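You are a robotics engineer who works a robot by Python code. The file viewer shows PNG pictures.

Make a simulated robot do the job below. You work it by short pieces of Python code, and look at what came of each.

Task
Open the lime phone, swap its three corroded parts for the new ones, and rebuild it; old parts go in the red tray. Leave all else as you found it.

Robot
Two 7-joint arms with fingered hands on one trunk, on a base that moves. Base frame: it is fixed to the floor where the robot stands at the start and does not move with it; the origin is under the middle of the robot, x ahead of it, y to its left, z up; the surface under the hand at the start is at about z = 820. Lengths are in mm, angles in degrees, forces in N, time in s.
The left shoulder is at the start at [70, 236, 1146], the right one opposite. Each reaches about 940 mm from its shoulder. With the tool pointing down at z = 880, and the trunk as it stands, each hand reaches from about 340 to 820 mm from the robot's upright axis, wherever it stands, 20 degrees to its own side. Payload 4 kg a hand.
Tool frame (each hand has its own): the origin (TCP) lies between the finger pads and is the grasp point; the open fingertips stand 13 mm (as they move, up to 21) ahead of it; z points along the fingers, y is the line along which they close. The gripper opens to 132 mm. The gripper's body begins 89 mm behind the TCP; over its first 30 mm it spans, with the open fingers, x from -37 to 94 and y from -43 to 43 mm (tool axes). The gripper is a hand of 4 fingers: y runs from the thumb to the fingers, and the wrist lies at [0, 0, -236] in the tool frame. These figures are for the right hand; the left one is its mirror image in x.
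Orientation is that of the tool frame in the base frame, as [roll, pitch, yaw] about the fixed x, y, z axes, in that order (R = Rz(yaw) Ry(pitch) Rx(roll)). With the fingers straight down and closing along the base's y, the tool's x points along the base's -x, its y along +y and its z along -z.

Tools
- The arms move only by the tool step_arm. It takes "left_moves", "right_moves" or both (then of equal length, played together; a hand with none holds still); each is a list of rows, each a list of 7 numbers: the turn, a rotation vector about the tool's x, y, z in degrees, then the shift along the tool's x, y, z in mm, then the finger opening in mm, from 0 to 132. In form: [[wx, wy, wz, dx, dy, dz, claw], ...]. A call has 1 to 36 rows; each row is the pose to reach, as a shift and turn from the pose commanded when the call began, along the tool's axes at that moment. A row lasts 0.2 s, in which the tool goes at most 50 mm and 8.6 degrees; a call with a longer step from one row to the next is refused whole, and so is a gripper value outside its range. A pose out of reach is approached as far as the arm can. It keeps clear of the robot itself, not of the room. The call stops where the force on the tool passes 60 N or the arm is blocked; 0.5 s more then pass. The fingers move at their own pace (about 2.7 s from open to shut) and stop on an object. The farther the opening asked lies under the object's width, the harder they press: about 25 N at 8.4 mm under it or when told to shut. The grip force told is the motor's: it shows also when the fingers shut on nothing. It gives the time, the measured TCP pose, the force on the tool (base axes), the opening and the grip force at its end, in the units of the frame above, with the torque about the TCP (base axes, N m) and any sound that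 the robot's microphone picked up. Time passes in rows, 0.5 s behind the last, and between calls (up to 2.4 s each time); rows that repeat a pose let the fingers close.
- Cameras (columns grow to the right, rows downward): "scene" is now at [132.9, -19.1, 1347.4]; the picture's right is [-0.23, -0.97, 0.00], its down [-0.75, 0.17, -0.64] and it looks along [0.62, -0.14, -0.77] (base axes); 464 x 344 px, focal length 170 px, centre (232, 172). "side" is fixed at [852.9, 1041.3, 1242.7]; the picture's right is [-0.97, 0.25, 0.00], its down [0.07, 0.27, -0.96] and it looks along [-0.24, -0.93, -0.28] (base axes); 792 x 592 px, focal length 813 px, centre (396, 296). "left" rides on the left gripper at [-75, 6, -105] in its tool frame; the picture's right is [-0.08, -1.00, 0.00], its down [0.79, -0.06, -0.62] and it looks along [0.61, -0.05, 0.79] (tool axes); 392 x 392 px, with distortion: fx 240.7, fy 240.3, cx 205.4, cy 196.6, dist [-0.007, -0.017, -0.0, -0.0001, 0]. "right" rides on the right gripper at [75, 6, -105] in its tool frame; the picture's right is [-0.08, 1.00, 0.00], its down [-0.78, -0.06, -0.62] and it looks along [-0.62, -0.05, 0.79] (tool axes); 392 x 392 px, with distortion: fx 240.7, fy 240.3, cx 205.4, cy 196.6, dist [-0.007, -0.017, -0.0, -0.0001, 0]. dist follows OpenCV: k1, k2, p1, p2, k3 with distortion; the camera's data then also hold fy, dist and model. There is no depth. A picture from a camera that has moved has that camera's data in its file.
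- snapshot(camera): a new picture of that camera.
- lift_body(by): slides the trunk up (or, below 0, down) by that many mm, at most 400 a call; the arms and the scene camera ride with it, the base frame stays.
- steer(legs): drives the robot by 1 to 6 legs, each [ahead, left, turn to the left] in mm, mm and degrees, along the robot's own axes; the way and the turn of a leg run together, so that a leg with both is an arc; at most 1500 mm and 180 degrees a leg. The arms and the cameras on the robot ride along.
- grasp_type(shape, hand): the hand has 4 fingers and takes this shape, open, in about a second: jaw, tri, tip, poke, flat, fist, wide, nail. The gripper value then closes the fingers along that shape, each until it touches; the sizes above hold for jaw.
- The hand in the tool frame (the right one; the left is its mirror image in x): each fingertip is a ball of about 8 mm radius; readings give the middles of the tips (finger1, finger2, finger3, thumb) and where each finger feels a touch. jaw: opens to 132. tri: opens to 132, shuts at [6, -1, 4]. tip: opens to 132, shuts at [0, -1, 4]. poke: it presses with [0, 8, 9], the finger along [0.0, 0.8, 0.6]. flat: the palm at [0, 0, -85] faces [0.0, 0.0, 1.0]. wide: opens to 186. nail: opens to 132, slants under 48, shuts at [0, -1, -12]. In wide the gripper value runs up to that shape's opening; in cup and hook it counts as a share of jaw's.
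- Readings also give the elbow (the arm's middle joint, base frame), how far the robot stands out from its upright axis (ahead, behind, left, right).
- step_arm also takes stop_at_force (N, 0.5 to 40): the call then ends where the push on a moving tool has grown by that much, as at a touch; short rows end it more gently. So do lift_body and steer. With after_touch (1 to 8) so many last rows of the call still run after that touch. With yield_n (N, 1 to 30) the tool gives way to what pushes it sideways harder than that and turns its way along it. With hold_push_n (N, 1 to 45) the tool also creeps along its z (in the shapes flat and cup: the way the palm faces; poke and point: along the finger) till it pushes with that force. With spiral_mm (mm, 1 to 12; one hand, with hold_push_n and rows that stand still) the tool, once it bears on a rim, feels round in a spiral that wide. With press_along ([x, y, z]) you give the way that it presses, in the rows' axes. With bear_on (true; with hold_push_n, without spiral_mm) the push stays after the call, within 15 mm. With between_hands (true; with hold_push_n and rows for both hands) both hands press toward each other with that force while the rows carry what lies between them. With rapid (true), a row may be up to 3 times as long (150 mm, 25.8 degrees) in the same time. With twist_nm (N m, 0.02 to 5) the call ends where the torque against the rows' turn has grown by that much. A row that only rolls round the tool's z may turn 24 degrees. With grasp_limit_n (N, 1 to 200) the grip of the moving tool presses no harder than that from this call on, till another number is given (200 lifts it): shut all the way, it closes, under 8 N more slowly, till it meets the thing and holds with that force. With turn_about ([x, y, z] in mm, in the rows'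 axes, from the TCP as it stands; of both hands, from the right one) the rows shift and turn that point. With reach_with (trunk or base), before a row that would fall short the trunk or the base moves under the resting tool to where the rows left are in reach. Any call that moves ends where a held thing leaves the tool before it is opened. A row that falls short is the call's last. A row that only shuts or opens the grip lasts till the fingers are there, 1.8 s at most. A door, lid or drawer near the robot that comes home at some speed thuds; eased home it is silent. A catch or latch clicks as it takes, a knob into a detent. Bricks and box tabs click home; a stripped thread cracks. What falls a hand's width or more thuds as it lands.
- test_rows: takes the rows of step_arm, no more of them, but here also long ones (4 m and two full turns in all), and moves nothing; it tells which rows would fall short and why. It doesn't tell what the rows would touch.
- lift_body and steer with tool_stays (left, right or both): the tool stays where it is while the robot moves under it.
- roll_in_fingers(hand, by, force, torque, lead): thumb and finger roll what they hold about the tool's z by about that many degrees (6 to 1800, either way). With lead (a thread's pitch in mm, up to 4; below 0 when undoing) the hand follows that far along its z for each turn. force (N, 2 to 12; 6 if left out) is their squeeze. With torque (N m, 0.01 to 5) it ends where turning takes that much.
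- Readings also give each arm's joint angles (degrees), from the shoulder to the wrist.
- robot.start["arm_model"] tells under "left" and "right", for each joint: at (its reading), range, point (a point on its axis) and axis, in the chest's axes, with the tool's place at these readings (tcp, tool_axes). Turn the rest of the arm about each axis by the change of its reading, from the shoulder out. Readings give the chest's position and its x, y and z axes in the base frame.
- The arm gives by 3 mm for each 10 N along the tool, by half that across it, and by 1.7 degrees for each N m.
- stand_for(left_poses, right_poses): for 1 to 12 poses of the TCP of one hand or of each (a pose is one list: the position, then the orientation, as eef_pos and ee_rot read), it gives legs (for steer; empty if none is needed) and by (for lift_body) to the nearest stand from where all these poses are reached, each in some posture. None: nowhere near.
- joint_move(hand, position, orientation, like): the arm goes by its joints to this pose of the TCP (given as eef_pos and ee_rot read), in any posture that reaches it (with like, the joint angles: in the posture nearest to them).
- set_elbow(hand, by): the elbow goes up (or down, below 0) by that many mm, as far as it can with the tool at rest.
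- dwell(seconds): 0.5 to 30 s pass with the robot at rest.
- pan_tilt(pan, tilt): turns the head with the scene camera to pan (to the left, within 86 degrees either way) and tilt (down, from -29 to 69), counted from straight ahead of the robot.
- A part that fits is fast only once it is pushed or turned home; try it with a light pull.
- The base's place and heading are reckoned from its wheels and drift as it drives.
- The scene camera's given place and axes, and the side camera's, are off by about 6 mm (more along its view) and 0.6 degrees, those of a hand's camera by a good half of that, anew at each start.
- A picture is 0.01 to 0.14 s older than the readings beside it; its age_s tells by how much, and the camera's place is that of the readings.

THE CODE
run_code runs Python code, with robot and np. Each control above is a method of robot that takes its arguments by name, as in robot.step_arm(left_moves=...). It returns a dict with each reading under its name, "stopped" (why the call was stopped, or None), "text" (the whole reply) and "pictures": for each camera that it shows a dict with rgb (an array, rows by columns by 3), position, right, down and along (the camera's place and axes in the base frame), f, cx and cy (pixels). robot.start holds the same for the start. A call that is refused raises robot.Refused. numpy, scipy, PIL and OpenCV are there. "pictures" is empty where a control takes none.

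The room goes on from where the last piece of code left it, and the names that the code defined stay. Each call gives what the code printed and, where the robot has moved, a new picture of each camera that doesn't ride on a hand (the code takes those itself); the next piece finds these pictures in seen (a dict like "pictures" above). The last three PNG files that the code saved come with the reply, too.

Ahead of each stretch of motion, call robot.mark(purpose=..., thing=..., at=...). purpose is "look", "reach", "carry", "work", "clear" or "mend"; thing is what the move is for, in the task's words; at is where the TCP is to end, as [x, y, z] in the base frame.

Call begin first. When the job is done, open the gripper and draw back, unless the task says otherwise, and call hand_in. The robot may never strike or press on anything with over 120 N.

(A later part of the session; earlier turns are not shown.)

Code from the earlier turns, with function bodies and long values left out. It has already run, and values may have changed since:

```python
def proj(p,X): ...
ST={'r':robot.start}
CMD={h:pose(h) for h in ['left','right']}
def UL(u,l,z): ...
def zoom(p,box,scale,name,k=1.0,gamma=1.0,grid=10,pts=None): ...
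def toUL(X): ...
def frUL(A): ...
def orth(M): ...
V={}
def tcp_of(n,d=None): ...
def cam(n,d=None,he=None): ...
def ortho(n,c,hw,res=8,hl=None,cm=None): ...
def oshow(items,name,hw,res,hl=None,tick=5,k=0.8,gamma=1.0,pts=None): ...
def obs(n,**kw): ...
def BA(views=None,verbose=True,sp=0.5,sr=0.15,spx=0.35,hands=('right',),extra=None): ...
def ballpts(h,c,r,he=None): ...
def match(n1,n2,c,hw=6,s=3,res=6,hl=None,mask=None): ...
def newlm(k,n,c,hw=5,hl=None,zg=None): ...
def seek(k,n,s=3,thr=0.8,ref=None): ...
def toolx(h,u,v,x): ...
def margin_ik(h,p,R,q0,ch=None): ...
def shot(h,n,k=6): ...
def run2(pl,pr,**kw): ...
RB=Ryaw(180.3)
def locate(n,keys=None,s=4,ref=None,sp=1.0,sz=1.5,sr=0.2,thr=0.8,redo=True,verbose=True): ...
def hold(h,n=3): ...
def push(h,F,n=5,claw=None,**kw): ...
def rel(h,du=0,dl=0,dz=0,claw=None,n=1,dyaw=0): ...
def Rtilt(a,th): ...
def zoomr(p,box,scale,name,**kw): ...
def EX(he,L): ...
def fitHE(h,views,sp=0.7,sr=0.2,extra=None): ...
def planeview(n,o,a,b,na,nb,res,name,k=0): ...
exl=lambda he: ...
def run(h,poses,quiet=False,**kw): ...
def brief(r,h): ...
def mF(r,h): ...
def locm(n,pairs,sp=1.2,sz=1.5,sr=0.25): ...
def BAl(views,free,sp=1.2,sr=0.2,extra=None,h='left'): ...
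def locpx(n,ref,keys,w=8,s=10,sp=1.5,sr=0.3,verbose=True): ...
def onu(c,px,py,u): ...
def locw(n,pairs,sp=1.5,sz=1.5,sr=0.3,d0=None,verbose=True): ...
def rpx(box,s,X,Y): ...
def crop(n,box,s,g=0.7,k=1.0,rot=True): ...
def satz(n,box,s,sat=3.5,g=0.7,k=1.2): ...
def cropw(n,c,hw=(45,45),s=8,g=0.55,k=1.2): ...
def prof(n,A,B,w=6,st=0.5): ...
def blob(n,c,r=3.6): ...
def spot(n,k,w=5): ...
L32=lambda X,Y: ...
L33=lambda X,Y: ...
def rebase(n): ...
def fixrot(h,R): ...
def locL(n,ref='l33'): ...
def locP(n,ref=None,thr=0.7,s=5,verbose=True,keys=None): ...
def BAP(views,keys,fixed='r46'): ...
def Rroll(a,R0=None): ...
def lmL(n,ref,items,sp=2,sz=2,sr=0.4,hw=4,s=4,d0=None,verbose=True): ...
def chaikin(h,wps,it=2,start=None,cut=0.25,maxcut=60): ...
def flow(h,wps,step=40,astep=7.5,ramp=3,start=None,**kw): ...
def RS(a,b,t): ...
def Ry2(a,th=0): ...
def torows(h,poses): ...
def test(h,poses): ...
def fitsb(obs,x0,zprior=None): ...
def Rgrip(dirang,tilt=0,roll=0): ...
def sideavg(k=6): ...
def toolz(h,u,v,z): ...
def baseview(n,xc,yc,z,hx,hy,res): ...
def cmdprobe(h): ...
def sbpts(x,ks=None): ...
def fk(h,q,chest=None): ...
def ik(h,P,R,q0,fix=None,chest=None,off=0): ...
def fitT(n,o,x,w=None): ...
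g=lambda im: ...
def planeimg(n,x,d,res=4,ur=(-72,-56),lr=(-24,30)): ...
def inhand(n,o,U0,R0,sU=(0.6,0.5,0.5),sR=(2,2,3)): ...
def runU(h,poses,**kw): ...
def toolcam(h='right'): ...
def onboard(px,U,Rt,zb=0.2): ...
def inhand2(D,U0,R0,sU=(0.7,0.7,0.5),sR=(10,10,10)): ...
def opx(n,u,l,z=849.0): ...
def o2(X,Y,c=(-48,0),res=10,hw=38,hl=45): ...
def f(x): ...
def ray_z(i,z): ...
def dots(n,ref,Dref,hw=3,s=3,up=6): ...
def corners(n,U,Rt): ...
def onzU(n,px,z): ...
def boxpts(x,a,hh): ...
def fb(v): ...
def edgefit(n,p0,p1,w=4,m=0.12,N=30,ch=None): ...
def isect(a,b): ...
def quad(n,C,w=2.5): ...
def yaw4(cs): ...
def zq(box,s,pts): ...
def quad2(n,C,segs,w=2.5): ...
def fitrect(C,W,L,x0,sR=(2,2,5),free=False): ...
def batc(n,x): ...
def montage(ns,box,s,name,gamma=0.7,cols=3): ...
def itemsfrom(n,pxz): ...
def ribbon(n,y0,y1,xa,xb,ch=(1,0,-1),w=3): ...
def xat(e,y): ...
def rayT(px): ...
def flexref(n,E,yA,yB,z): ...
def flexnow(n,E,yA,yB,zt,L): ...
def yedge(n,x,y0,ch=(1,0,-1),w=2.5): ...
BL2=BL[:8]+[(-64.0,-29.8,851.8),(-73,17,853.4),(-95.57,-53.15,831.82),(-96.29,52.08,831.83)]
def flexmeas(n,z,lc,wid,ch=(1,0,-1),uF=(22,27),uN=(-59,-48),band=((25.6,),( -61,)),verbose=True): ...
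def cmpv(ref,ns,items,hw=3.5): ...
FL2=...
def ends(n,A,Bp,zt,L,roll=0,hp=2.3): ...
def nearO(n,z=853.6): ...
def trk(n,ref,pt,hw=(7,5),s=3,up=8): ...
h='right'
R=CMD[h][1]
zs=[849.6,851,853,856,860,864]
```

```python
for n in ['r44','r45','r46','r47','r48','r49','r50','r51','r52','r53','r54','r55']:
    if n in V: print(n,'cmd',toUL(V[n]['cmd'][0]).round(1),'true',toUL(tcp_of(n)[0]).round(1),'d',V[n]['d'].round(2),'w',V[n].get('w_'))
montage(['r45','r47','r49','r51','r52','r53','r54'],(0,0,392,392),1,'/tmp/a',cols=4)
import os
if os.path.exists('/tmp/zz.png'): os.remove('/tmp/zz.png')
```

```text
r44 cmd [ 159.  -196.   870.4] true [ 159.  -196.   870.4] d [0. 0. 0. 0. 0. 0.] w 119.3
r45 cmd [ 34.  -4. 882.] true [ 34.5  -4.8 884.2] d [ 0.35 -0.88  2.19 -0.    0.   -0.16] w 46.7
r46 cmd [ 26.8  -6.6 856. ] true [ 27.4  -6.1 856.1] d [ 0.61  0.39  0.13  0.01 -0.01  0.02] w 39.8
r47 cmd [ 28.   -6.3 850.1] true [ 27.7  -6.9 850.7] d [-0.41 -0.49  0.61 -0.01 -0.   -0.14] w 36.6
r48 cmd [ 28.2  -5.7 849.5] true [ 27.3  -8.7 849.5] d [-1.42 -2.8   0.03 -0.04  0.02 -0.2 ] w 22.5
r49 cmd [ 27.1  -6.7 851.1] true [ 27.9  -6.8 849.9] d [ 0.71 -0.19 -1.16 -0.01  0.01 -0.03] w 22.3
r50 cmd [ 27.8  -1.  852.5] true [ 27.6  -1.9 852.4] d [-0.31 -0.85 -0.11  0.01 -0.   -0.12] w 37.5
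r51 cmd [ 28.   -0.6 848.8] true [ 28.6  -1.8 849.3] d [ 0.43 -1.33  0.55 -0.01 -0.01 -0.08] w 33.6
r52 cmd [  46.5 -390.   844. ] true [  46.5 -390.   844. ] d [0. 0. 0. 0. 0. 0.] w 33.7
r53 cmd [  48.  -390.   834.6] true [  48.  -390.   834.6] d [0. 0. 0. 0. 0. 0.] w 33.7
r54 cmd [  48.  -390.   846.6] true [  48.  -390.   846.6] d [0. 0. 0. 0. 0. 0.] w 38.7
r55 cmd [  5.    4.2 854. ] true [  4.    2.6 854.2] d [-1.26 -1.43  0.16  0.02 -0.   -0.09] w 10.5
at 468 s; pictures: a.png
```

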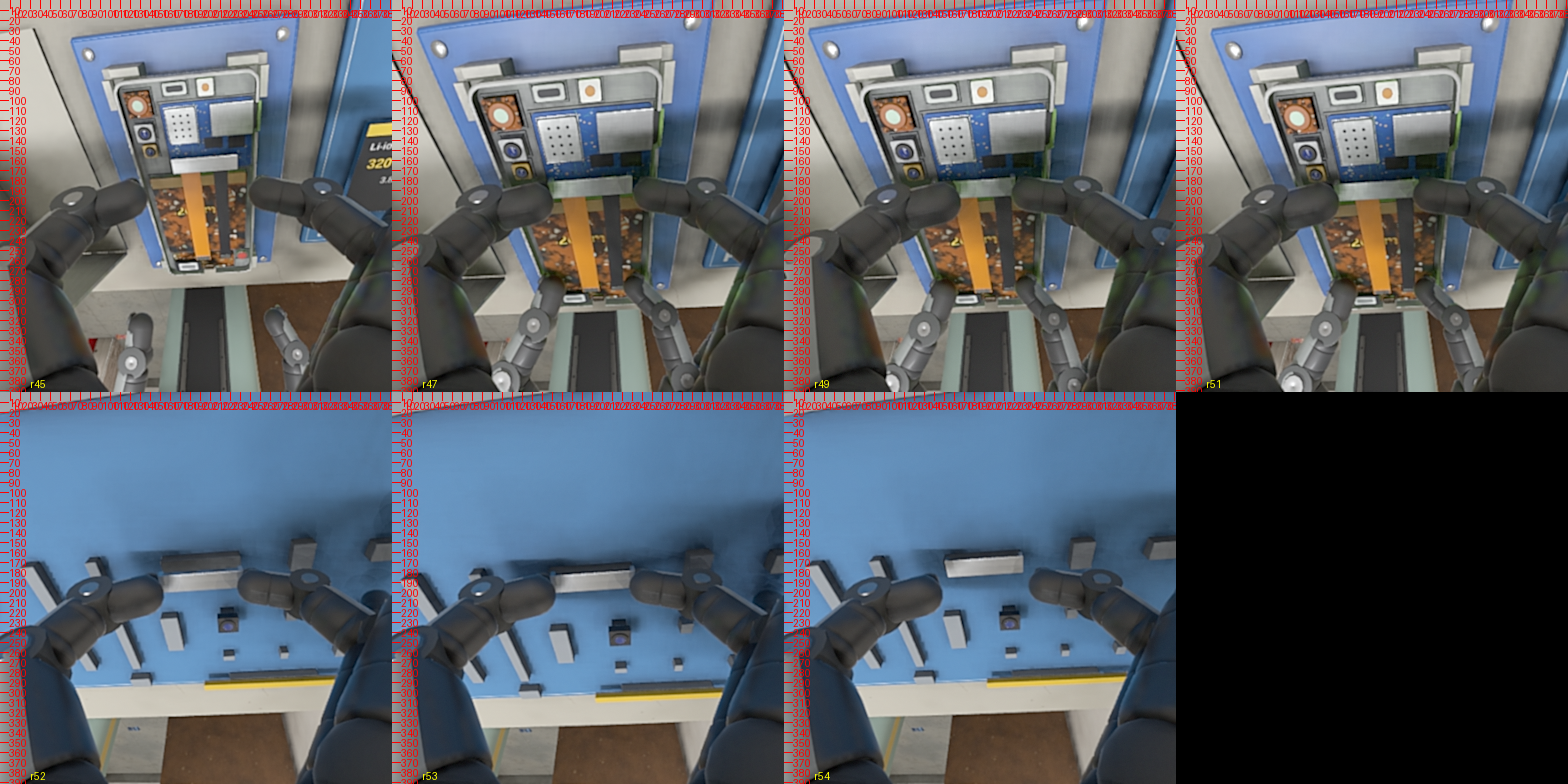

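```python
oshow([('r45',(28,-4,854.85)),('r46',(28,-4,854.85))],'/tmp/a',18,12,hl=32,gamma=0.8)
oshow([('r155',(28,-4,852)),('r148',(28,-4,852))],'/tmp/b',18,12,hl=32,gamma=0.8)
montage(['r52','r53','r54'],(130,135,280,225),5,'/tmp/c',cols=2); os.remove('/tmp/zz.png')
```

```text
at 468 s; pictures: a.png, b.png, c.png
```

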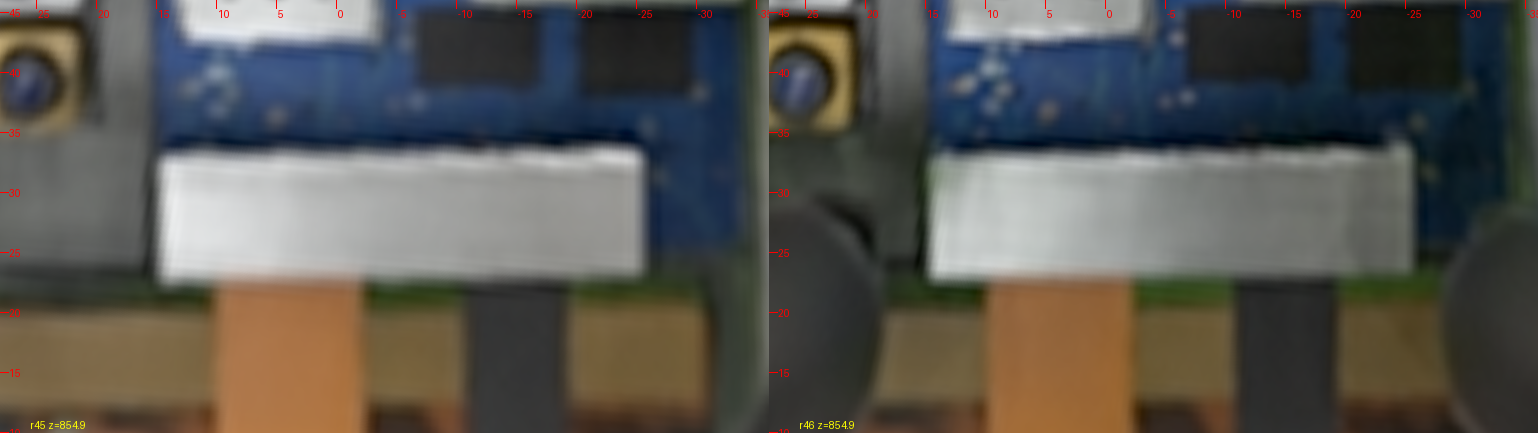

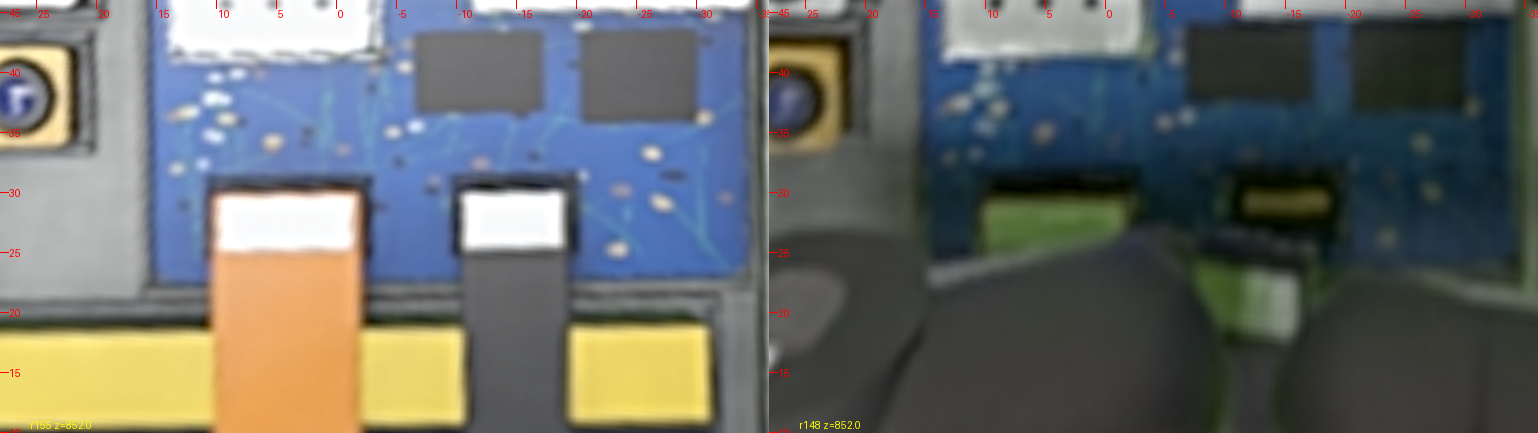

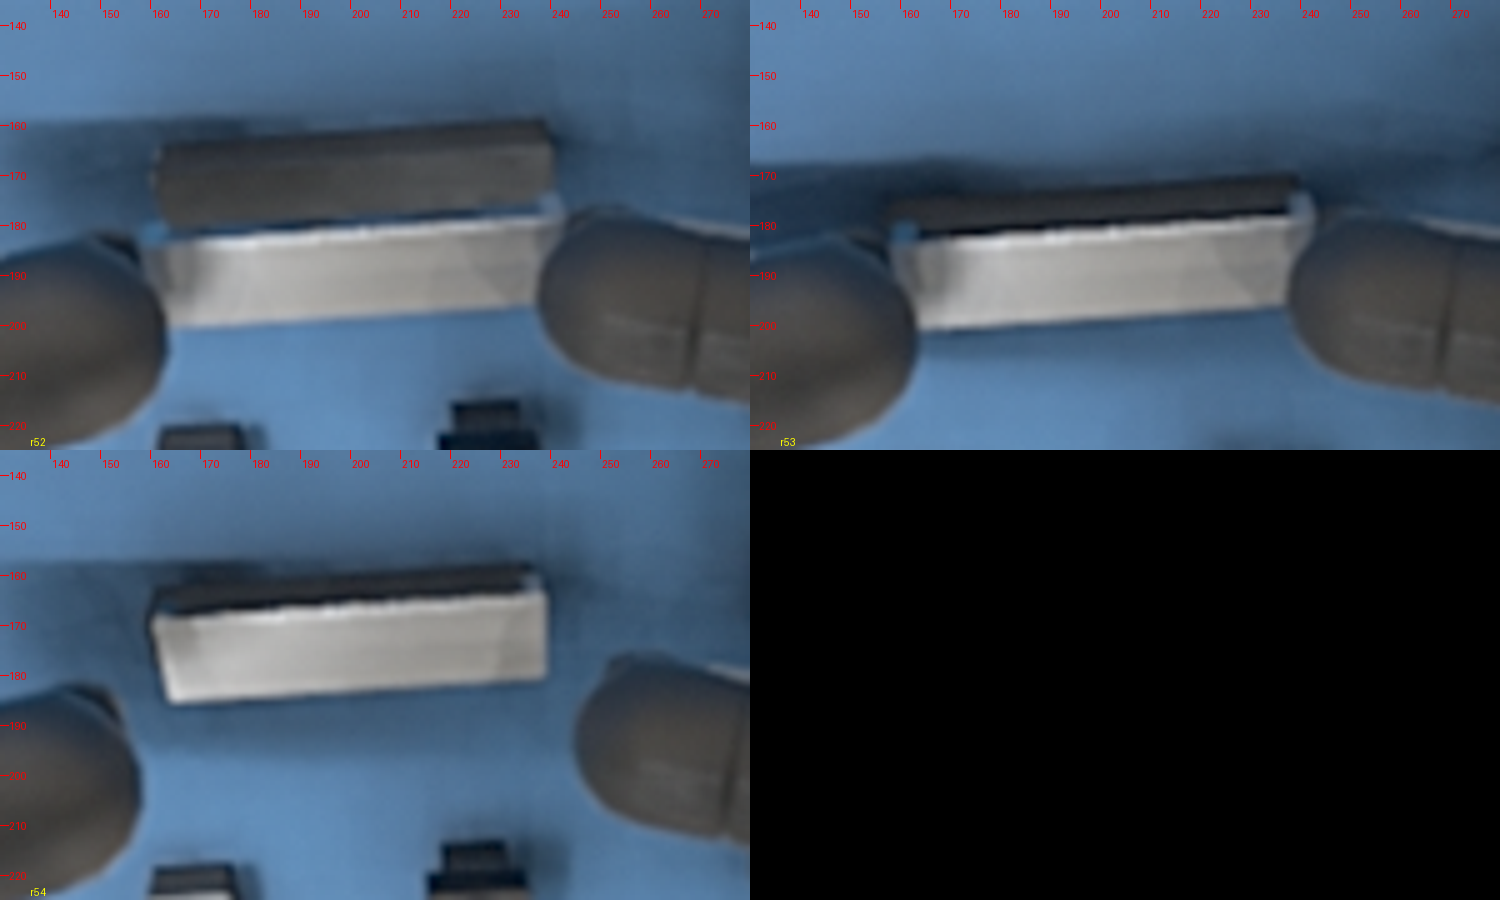

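```python
tgt=UL(45.4,-391,847.4)
robot.mark(purpose='reach',thing='bracket',at=[float(x) for x in UL(45.4,-391,835.4)])
ps=flow(h,[(UL(-14,-20,882),RB,10),(UL(40,-360,880),RB,39),(UL(45.4,-391,862),RB,39),(tgt,RB,39)],step=38)
print(len(ps)); print(test(h,ps))
r=run(h,ps+[ps[-1]])
shot(h,'r156')
montage(['r54','r156'],(0,0,392,392),2,'/tmp/a',cols=2); os.remove('/tmp/zz.png')
```

```text
14
every row is in reach
right fingertips at the last pose, as now bent (base frame): [[450.0, -633.0, 861.0], [442.0, -539.0, 859.0], [404.0, -626.0, 861.0], [446.0, -517.0, 861.0]]
right t 471.8 stop None UL [  47.5 -392.6  847.5] cmd [  45.4 -391.   847.4] rot [179.9, -0.4, -9.3] F [-0.5, 0.2, 0.3] w 38.2 g 0.1
at 472 s; pictures: scene, side, a.png
```

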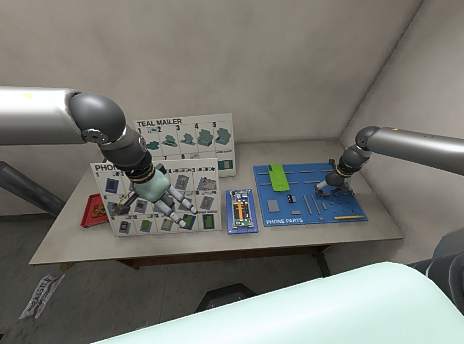

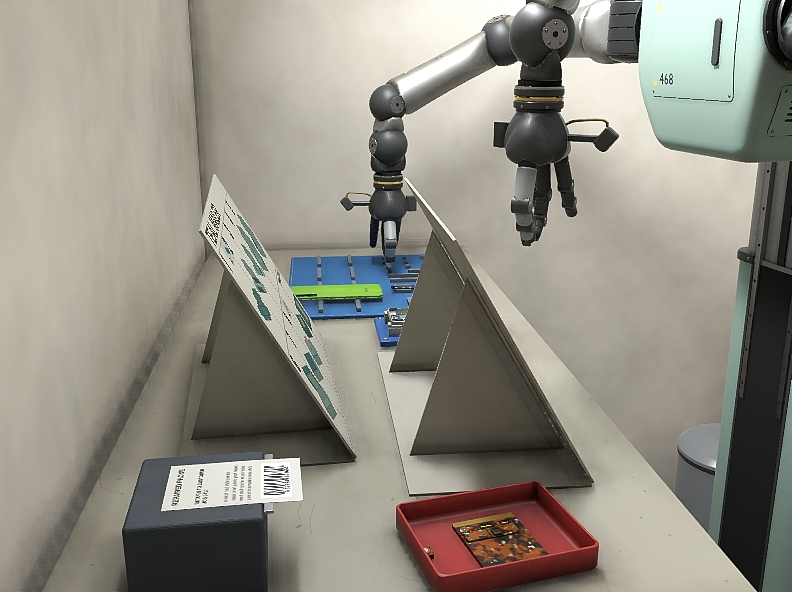

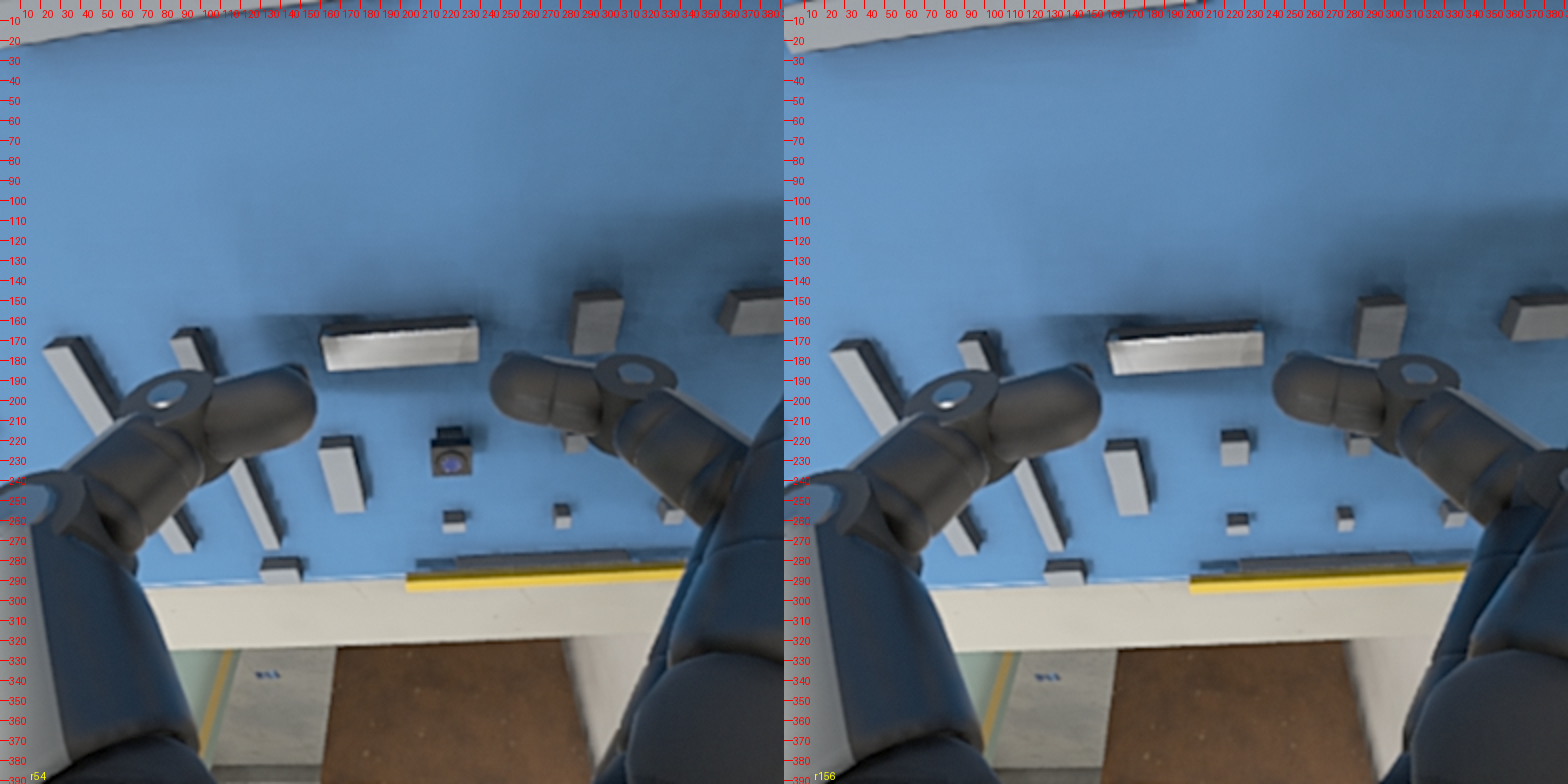

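```python
pxz=[((162,168),840),((238,164),840),((163,185),840),((239,180),840),((297,148),835),((172,222),835),((173,254),835),((228,261),835),((281,258),835),((140,284),835),((32,173),835),((94,168),835),((368,155),835),((135,270),835)]
MK=itemsfrom('r54',pxz)
print(lmL('r156','r54',MK,sp=3,sz=2,d0=np.array([2.6*0,0,0,0,0,0.])+np.r_[frUL(np.array([48,-390,846.6]))-frUL(np.array([45.4,-391,847.4])),0,0,0]))
# bracket in r54 and r156 and r53
for n,z in (('r54',840),('r156',840)):
    C=quad(n,np.array([(160.5,168),(238.5,163),(239,180.5),(163.5,185.5)],float)+((0,0) if n=='r54' else (1.2,1.7)))
    print(n,np.round(C,1)); print([onzU(n,c,z).round(2) for c in C])
montage(['r54','r156'],(130,135,280,225),5,'/tmp/a',cols=2); os.remove('/tmp/zz.png')
```

```text
r156 UL [  49.5  -389.71  847.01] cmd [  45.4  -390.97  847.4 ] drot [-0.1  -0.21  0.25] res [0.1 0.1 0.2 0.3 0.1 0.1 0.  0.3 0.1 1.3 0.2 0.  0.2 0.2]
[  49.5  -389.71  847.01]
r54 [[160.4 168.8]
 [239.1 163.5]
 [239.2 180.5]
 [164.  185.5]]
[array([  54.03, -369.27]), array([  54.13, -409.25]), array([  43.81, -409.37]), array([  43.55, -369.2 ])]
r156 [[161.8 170.9]
 [239.5 165.5]
 [239.5 182.5]
 [165.3 187.3]]
[array([  53.93, -369.37]), array([  54.27, -409.23]), array([  43.86, -409.36]), array([  43.51, -369.31])]
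at 472 s; pictures: a.png
```

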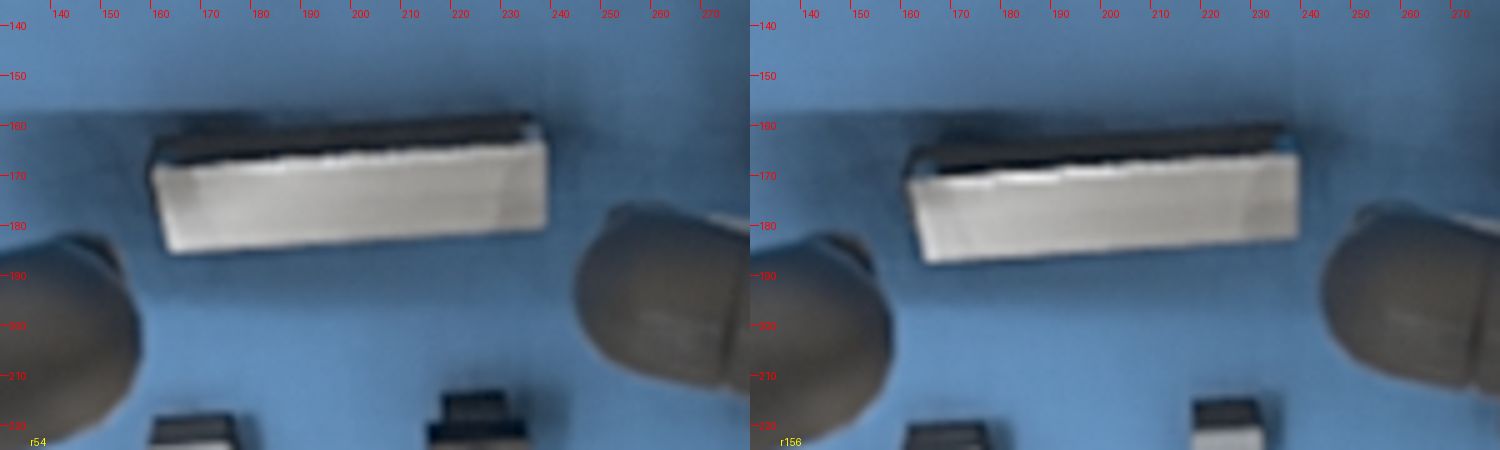

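```python
print(lmL('r53','r54',MK[4:],sp=2,sz=2))
print(lmL('r52','r54',MK[4:],sp=2,sz=2))
for n in ('r51','r52','r53'):
    e1=edgefit(n,np.array([168,183.]),np.array([234,178.5]),2.5); e2=edgefit(n,np.array([168,200.]),np.array([234,196.]),2.5)
    print(n,np.round(e1,2).tolist(),np.round(e2,2).tolist())
montage(['r47','r51','r53'],(130,135,280,225),5,'/tmp/a',cols=2); os.remove('/tmp/zz.png')
```

```text
r53 UL [  48.28 -389.43  834.39] cmd [  48.   -389.97  834.6 ] drot [-0.01 -0.04 -0.02] res [1.  0.1 0.1 0.5 0.1 1.9 0.2 0.3 0.7 0. ]
[  48.28 -389.43  834.39]
r52 UL [  47.31 -388.63  843.8 ] cmd [  46.5  -389.97  844.  ] drot [0.03 0.02 0.06] res [0.2 0.1 0.2 0.3 0.1 1.6 0.1 0.2 0.3 0.3]
[  47.31 -388.63  843.8 ]
r51 [[168.05, 183.72], [234.08, 179.63]] [[168.05, 200.75], [234.08, 197.38]]
r52 [[168.0, 183.0], [234.0, 178.5]] [[168.03, 200.46], [234.01, 196.18]]
r53 [[168.0, 183.0], [234.0, 178.5]] [[168.04, 200.64], [234.01, 196.23]]
at 472 s; pictures: a.png
```

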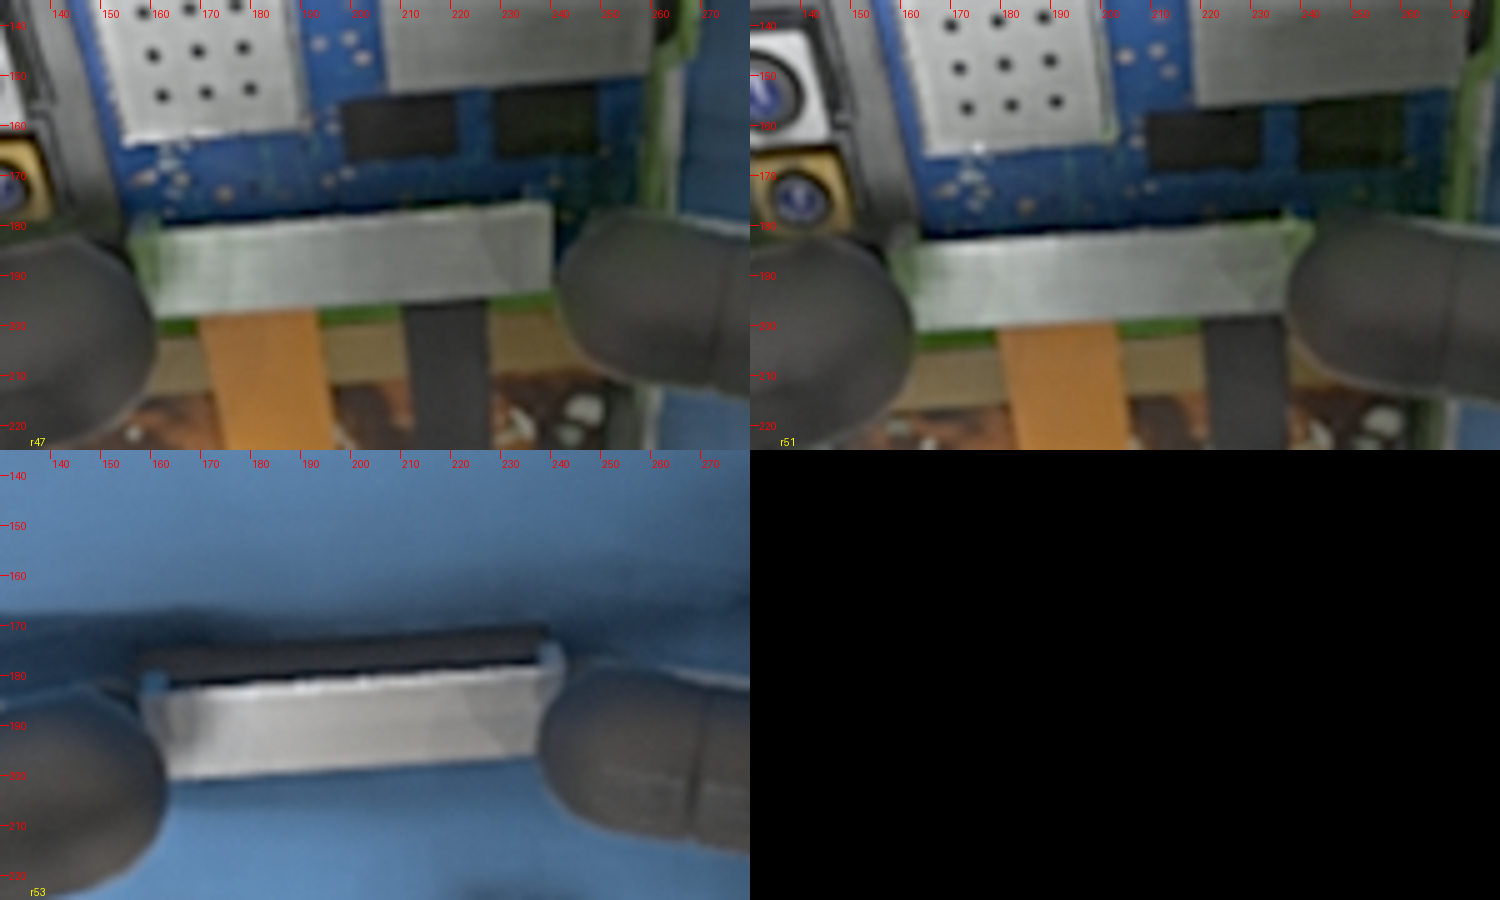

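```python
ps=[(UL(44.6,-390.9,843),RB,39),(UL(44.3,-390.9,838.5),RB,39),(UL(44.3,-390.9,835.8),RB,39),(UL(44.3,-390.9,834.7),RB,39),(UL(44.3,-390.9,834.7),RB,39)]
r=run(h,ps)
shot(h,'r157')
print(lmL('r157','r54',MK[4:],sp=2,sz=2,d0=V['r156']['d']))
montage(['r53','r157'],(130,135,280,225),5,'/tmp/a',cols=2); os.remove('/tmp/zz.png')
```

```text
right t 472.8 stop None UL [  45.9 -390.1  834.4] cmd [  44.3 -390.9  834.7] rot [179.9, -0.4, -9.3] F [0.6, 0.4, -0.4] w 38.2 g 0.1
r157 UL [  47.89 -388.23  834.51] cmd [  44.3  -390.87  834.7 ] drot [-0.49 -0.31  0.6 ] res [1.2 0.2 0.3 0.1 0.4 1.4 0.3 0.4 1.3 0.5]
[  47.89 -388.23  834.51]
at 473 s; pictures: scene, side, a.png
```

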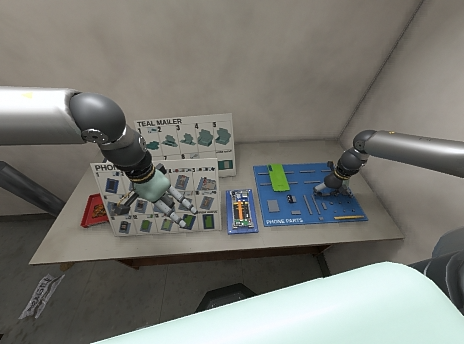

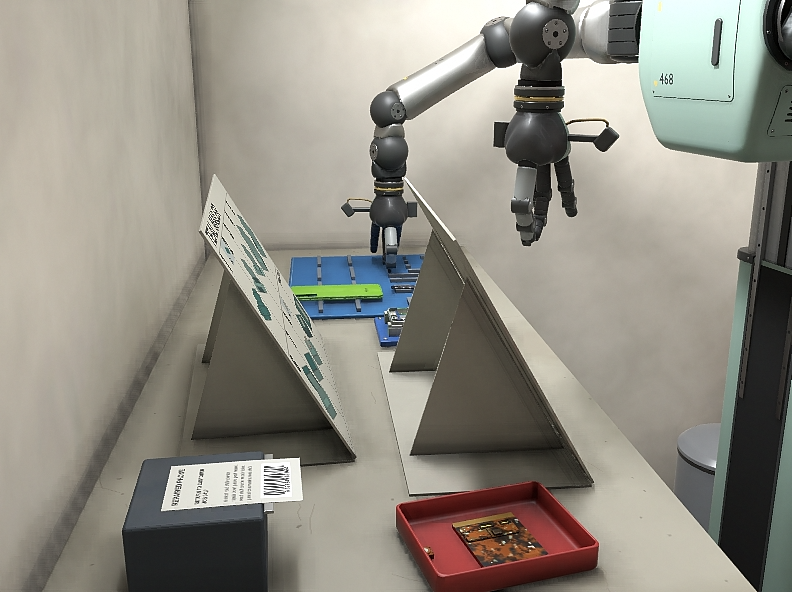

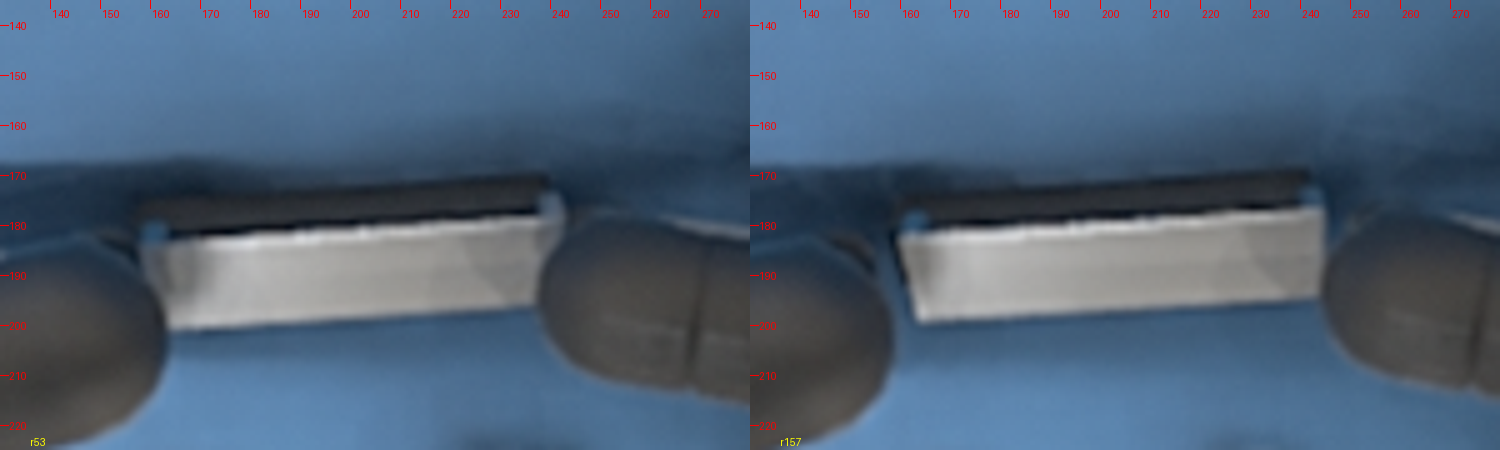

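```python
p=UL(45.1,-391.7,834.7)
r=run(h,[(p,RB,37),(p,RB,33),(p,RB,28),(p,RB,24),(p,RB,24),(p,RB,24)],grasp_limit_n=4)
shot(h,'r158')
print(lmL('r158','r54',MK[4:],sp=2,sz=2,d0=V['r157']['d']))
montage(['r53','r158'],(130,135,280,225),5,'/tmp/a',cols=2); os.remove('/tmp/zz.png')
```

```text
right t 474.9 stop None UL [  47.3 -390.5  836.1] cmd [  45.1 -391.7  834.7] rot [179.9, -0.4, -9.3] F [0.3, 0.6, 1.7] w 33.1 g 4.0
    left_mean force: [0.13, 0.15, -0.06] | right_mean force: [0.0, -0.04, 0.69] | right_touch: [-, [-1.6, 20.3, -3.2], -, [-1.2, -19.8, -3.2]]
r158 UL [  49.1  -389.28  835.35] cmd [  45.1  -391.67  834.7 ] drot [-0.31 -0.21  0.53] res [1.2 0.1 0.3 0.3 0.3 1.8 0.2 0.6 3.8 0.2]
[  49.1  -389.28  835.35]
at 475 s; pictures: scene, side, a.png
```

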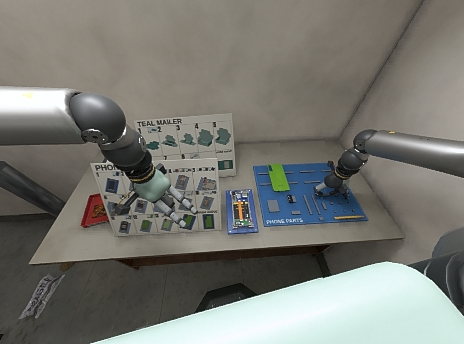

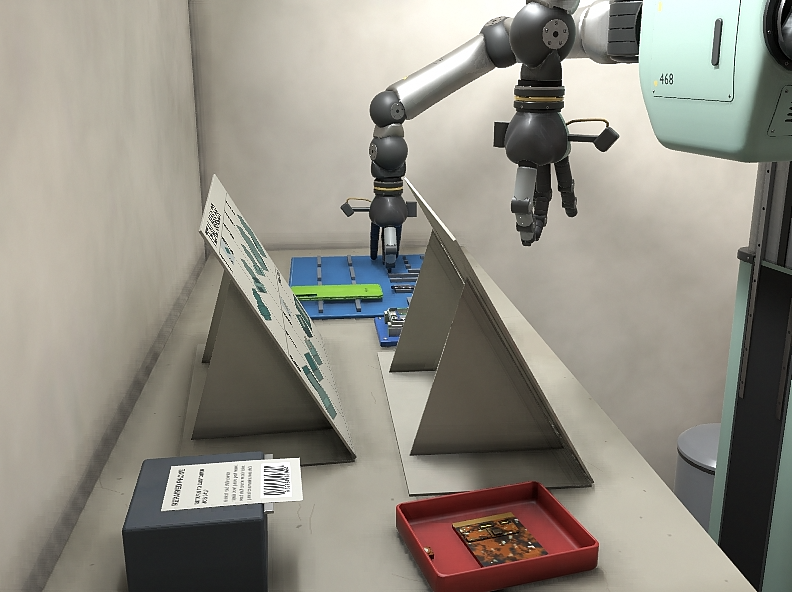

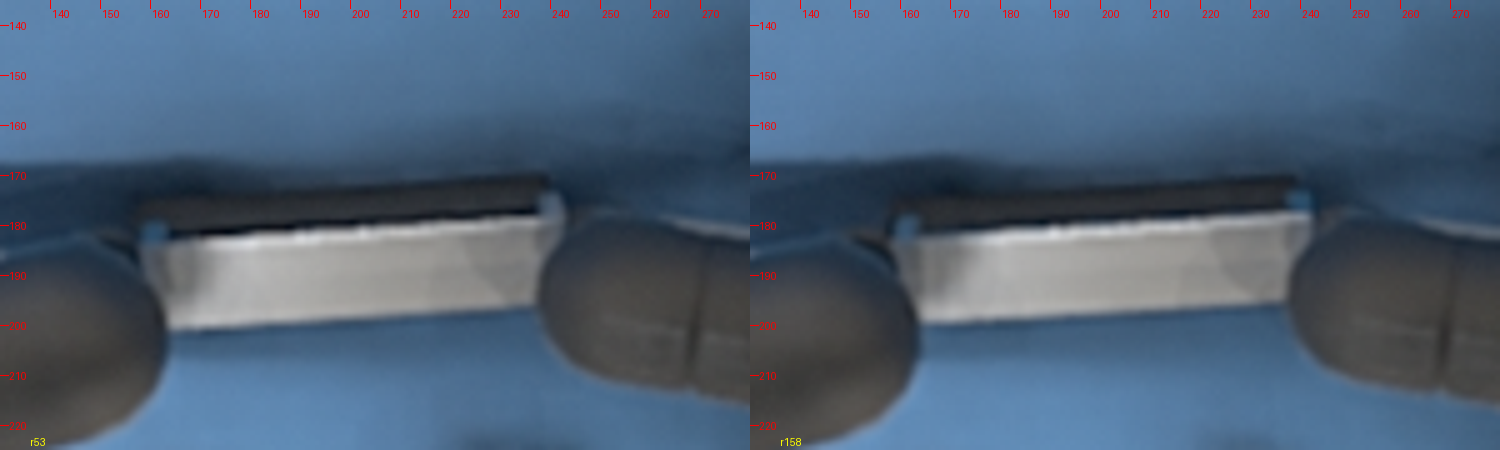

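```python
robot.mark(purpose='carry',thing='bracket',at=[float(x) for x in UL(28,-6,849.5)])
ps=flow(h,[(UL(45.1,-391.7,850),RB,24),(UL(43,-360,882),RB,24),(UL(29,-30,882),RB,24),(UL(27.8,-6,870),RB,24),(UL(27.8,-6,857),RB,24)],step=34)
print(len(ps)); 
r=run(h,ps+[ps[-1]])
shot(h,'r159')
print(FL2)
print(lmL('r159','r149',FL2,d0=np.zeros(6)))
montage(['r158','r159'],(130,135,280,225),5,'/tmp/a',cols=2); os.remove('/tmp/zz.png')
```

```text
16
right t 479.1 stop None UL [ 28.5  -5.7 857.8] cmd [ 27.8  -6.  857. ] rot [179.8, -0.4, -9.3] F [-1.3, -0.3, 0.3] w 32.8 g 4.2
    right_touch: [-, [-1.4, 19.9, -2.0], -, [-1.0, -19.5, -2.8]]
[array([ 56.4 ,   7.41, 851.54]), array([ 48.32,   3.09, 851.52]), array([ 38.64,   9.72, 850.72]), array([ 39.12,  25.66, 852.64]), array([ 38.88, -18.52, 850.57]), array([ 36.07, -27.97, 850.2 ]), array([ 60.53,  -6.47, 849.96]), array([ 72.  ,   6.45, 850.89]), array([ 71.51,  -9.3 , 851.59]), (44, -5, 849.9), (-64.0, -29.8, 851.8), (-73, 17, 853.4), (-76.5, -0.8, 852.4), (89.26, 53.75, 831.83), (90.1, -51.39, 831.83)]
r159 UL [ 28.94  -6.14 856.23] cmd [ 27.8  -6.  857. ] drot [ 0.4  -0.38  0.28] res [0.4 0.2 0.6 0.4 0.2 0.2 0.5 0.4 0.9 0.4 2.1 0.1 1.  1.7]
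[ 28.94  -6.14 856.23]
at 479 s; pictures: scene, side, a.png
```

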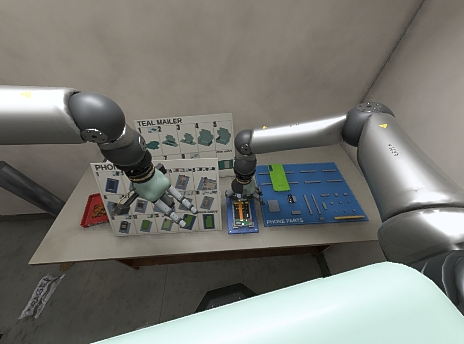

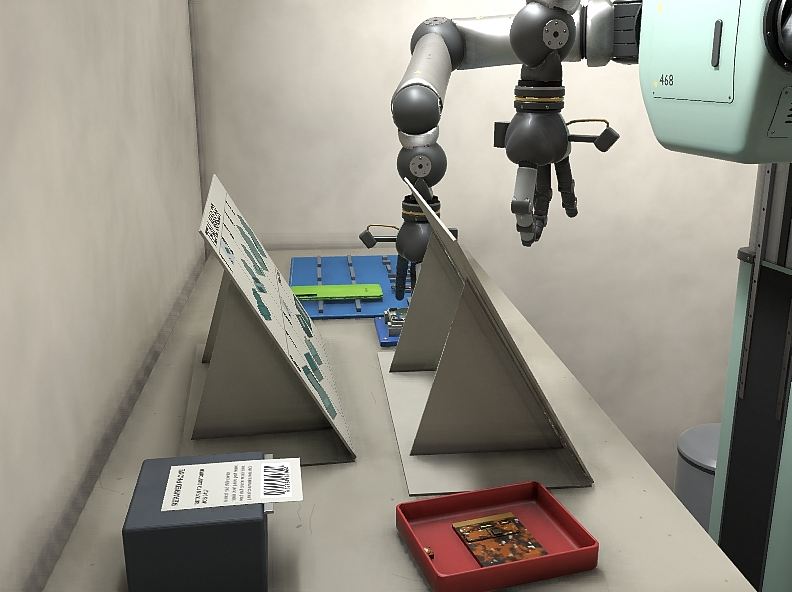

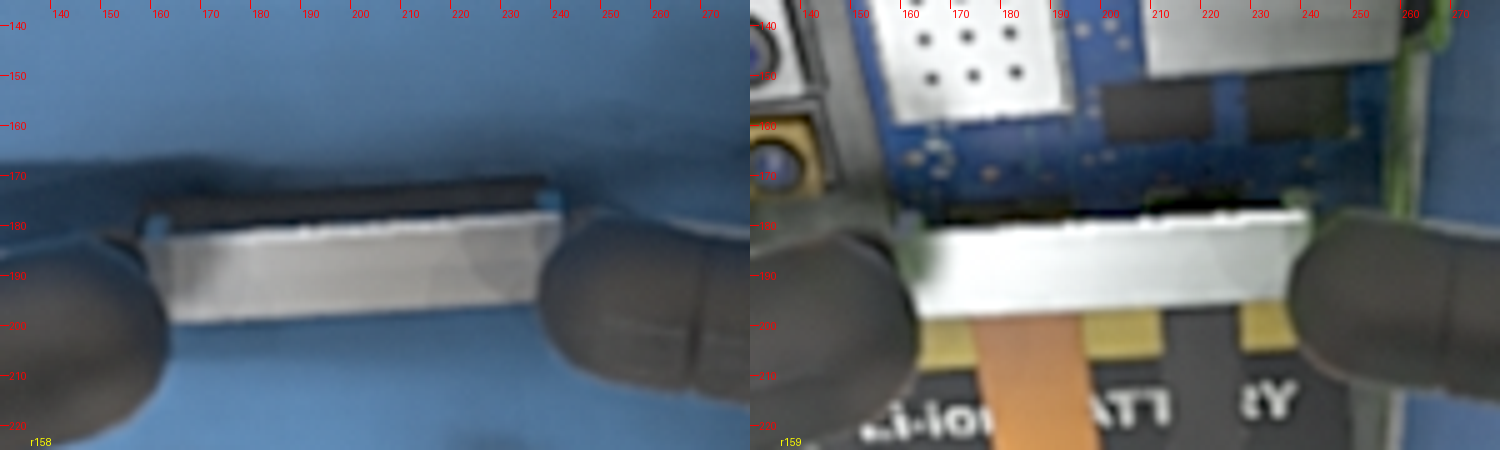

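```python
def brk(n,z,C0,w=2.0,verbose=True):
    C0=np.array(C0,float)
    ef=edgefit(n,C0[0],C0[1],w,m=0.15); en=edgefit(n,C0[3],C0[2],w,m=0.15)
    er=edgefit(n,C0[1]+(C0[2]-C0[1])*0.05,C0[1]+(C0[2]-C0[1])*0.3,w,m=0,N=6)
    el=edgefit(n,C0[0]+(C0[3]-C0[0])*0.05,C0[0]+(C0[3]-C0[0])*0.3,w,m=0,N=6)
    F=[onzU(n,q,z) for q in ef]; N=[onzU(n,q,z) for q in en]; Rr=onzU(n,np.mean(er,0),z); L=onzU(n,np.mean(el,0),z)
    yaw=lambda E:np.degrees(np.arctan2(E[1][0]-E[0][0],E[0][1]-E[1][1]))
    if verbose: print(n,'z',round(z,2),'far u %.2f (%.2f°) near u %.2f (%.2f°) left %.2f right %.2f | centre %.2f %.2f'%(np.mean(F,0)[0],yaw(F),np.mean(N,0)[0],yaw(N),L[1],Rr[1],(np.mean(F,0)[0]+np.mean(N,0)[0])/2,(L[1]+Rr[1])/2))
def brkC(n,z,c=(28,-5.4)):
    return np.array([proj(cam(n),UL(c[0]+a*5.15,c[1]+b*20.2,z))[0] for a,b in ((1,1),(1,-1),(-1,-1),(-1,1))])
for n in ('r45','r46','r47'): brk(n,854.85,brkC(n,854.85))
for n in ('r46','r47'):
    print(lmL(n+'', 'r159', FL2[:9]+FL2[13:],verbose=False,d0=V[n]['d']) if False else '')
cmpv('r47',['r46','r159','r149'],FL2[:10])
for dz in (4.5,5.2,6): brk('r159',856.23+dz,[(159,181.5),(241.5,176.5),(241.5,194.3),(162,198.8)])
oshow([('r47',(28,-4,854.85)),('r159',(28,-4,861.4))],'/tmp/a',18,12,hl=32,gamma=0.8)
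```

```text
r45 z 854.85 far u 33.32 (0.72°) near u 22.90 (0.01°) left 14.68 right -25.47 | centre 28.11 -5.40
r46 z 854.85 far u 33.37 (0.99°) near u 23.05 (0.08°) left 14.67 right -25.60 | centre 28.21 -5.46
r47 z 854.85 far u 33.41 (0.93°) near u 22.97 (0.06°) left 14.72 right -25.65 | centre 28.19 -5.46


[ 56.4    7.41 851.54] r46 -0.04 -0.01 (0.99) | r159 -0.04 +0.07 (0.84) | r149 -0.18 -0.03 (0.98)
[ 48.32   3.09 851.52] r46 +0.02 +0.00 (0.97) | r159 -0.02 +0.08 (0.92) | r149 -0.10 +0.14 (0.70)
[ 38.64   9.72 850.72] r46 -0.05 +0.10 (0.98) | r159 -0.02 +0.31 (0.92) | r149 +0.03 -0.19 (0.95)
[ 39.12  25.66 852.64] r46 +0.05 +0.02 (0.92) | r159 -0.17 +0.05 (0.94) | r149 -0.06 -0.25 (0.93)
[ 38.88 -18.52 850.57] r46 -0.02 +0.07 (0.98) | r159 +0.40 +0.08 (0.75) | r149 +0.13 -0.09 (0.86)
[ 36.07 -27.97 850.2 ] r46 +0.10 -0.12 (0.82) | r159 +0.02 +0.09 (0.69) | r149 +0.21 +0.31 (0.86)
[ 60.53  -6.47 849.96] r46 -0.04 -0.05 (0.94) | r159 -0.10 +0.05 (0.93) | r149 -0.15 +0.03 (0.95)
[ 72.     6.45 850.89] r46 +0.01 +0.02 (1.00) | r159 -0.09 +0.50 (0.99) | r149 -0.26 +0.33 (0.99)
[ 71.51  -9.3  851.59] r46 +0.01 -0.00 (1.00) | r159 +0.00 +0.10 (1.00) | r149 -0.17 +0.11 (0.99)
(44, -5, 849.9) r46 +0.04 +0.01 (0.99) | r159 -0.25 -0.04 (0.94) | r149 -0.06 +0.12 (0.96)
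r159 z 860.73 far u 34.32 (1.01°) near u 24.08 (0.56°) left 14.13 right -25.45 | centre 29.20 -5.66
r159 z 861.43 far u 34.78 (1.01°) near u 24.62 (0.56°) left 13.91 right -25.37 | centre 29.70 -5.73
r159 z 862.23 far u 35.31 (1.01°) near u 25.23 (0.56°) left 13.67 right -25.28 | centre 30.27 -5.80
at 479 s; pictures: a.png
```

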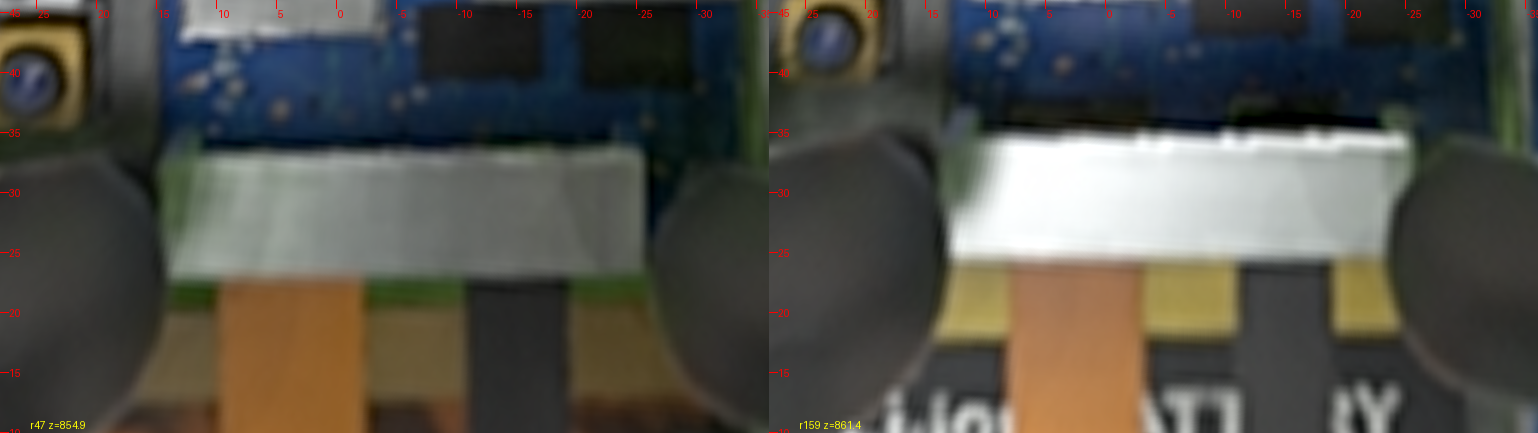

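```python
ps=[(UL(27.3,-5.9,855.3),RB,24),(UL(27.1,-5.9,853.8),RB,24),(UL(27.1,-5.9,853),RB,24),(UL(27.1,-5.9,853),RB,24)]
r=run(h,ps)
shot(h,'r160')
print(lmL('r160','r47',FL2[:10]+FL2[13:],d0=V['r159']['d']))
zt=toUL(tcp_of('r160')[0])[2]
for dz in (3.3,4,4.7): brk('r160',zt+dz,[(159,181.5),(241.5,176.5),(241.5,194.3),(162,198.8)])
oshow([('r47',(28,-4,854.85)),('r160',(28,-4,zt+4))],'/tmp/a',18,12,hl=32,gamma=0.8)
montage(['r47','r160'],(130,135,280,225),5,'/tmp/b',cols=2); os.remove('/tmp/zz.png')
```

```text
right t 480.0 stop None UL [ 26.6  -5.3 852.5] cmd [ 27.1  -5.9 853. ] rot [179.8, -0.4, -9.3] F [0.0, 0.1, 0.7] w 32.8 g 3.8
    right_touch: [-, [0.0, 19.8, -2.6], -, [-1.5, -20.2, -2.4]]
r160 UL [ 28.41  -6.08 852.33] cmd [ 27.1  -5.9 853. ] drot [ 0.65 -0.39  0.12] res [0.1 0.2 0.4 0.3 0.7 0.2 0.1 0.1 0.3 0.2 0.3]
[ 28.41  -6.08 852.33]
r160 z 855.63 far u 32.98 (1.46°) near u 22.53 (0.53°) left 14.38 right -25.95 | centre 27.76 -5.79
r160 z 856.33 far u 33.44 (1.46°) near u 23.07 (0.53°) left 14.16 right -25.87 | centre 28.26 -5.85
r160 z 857.03 far u 33.90 (1.46°) near u 23.61 (0.53°) left 13.95 right -25.79 | centre 28.76 -5.92
at 480 s; pictures: scene, side, a.png, b.png
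```

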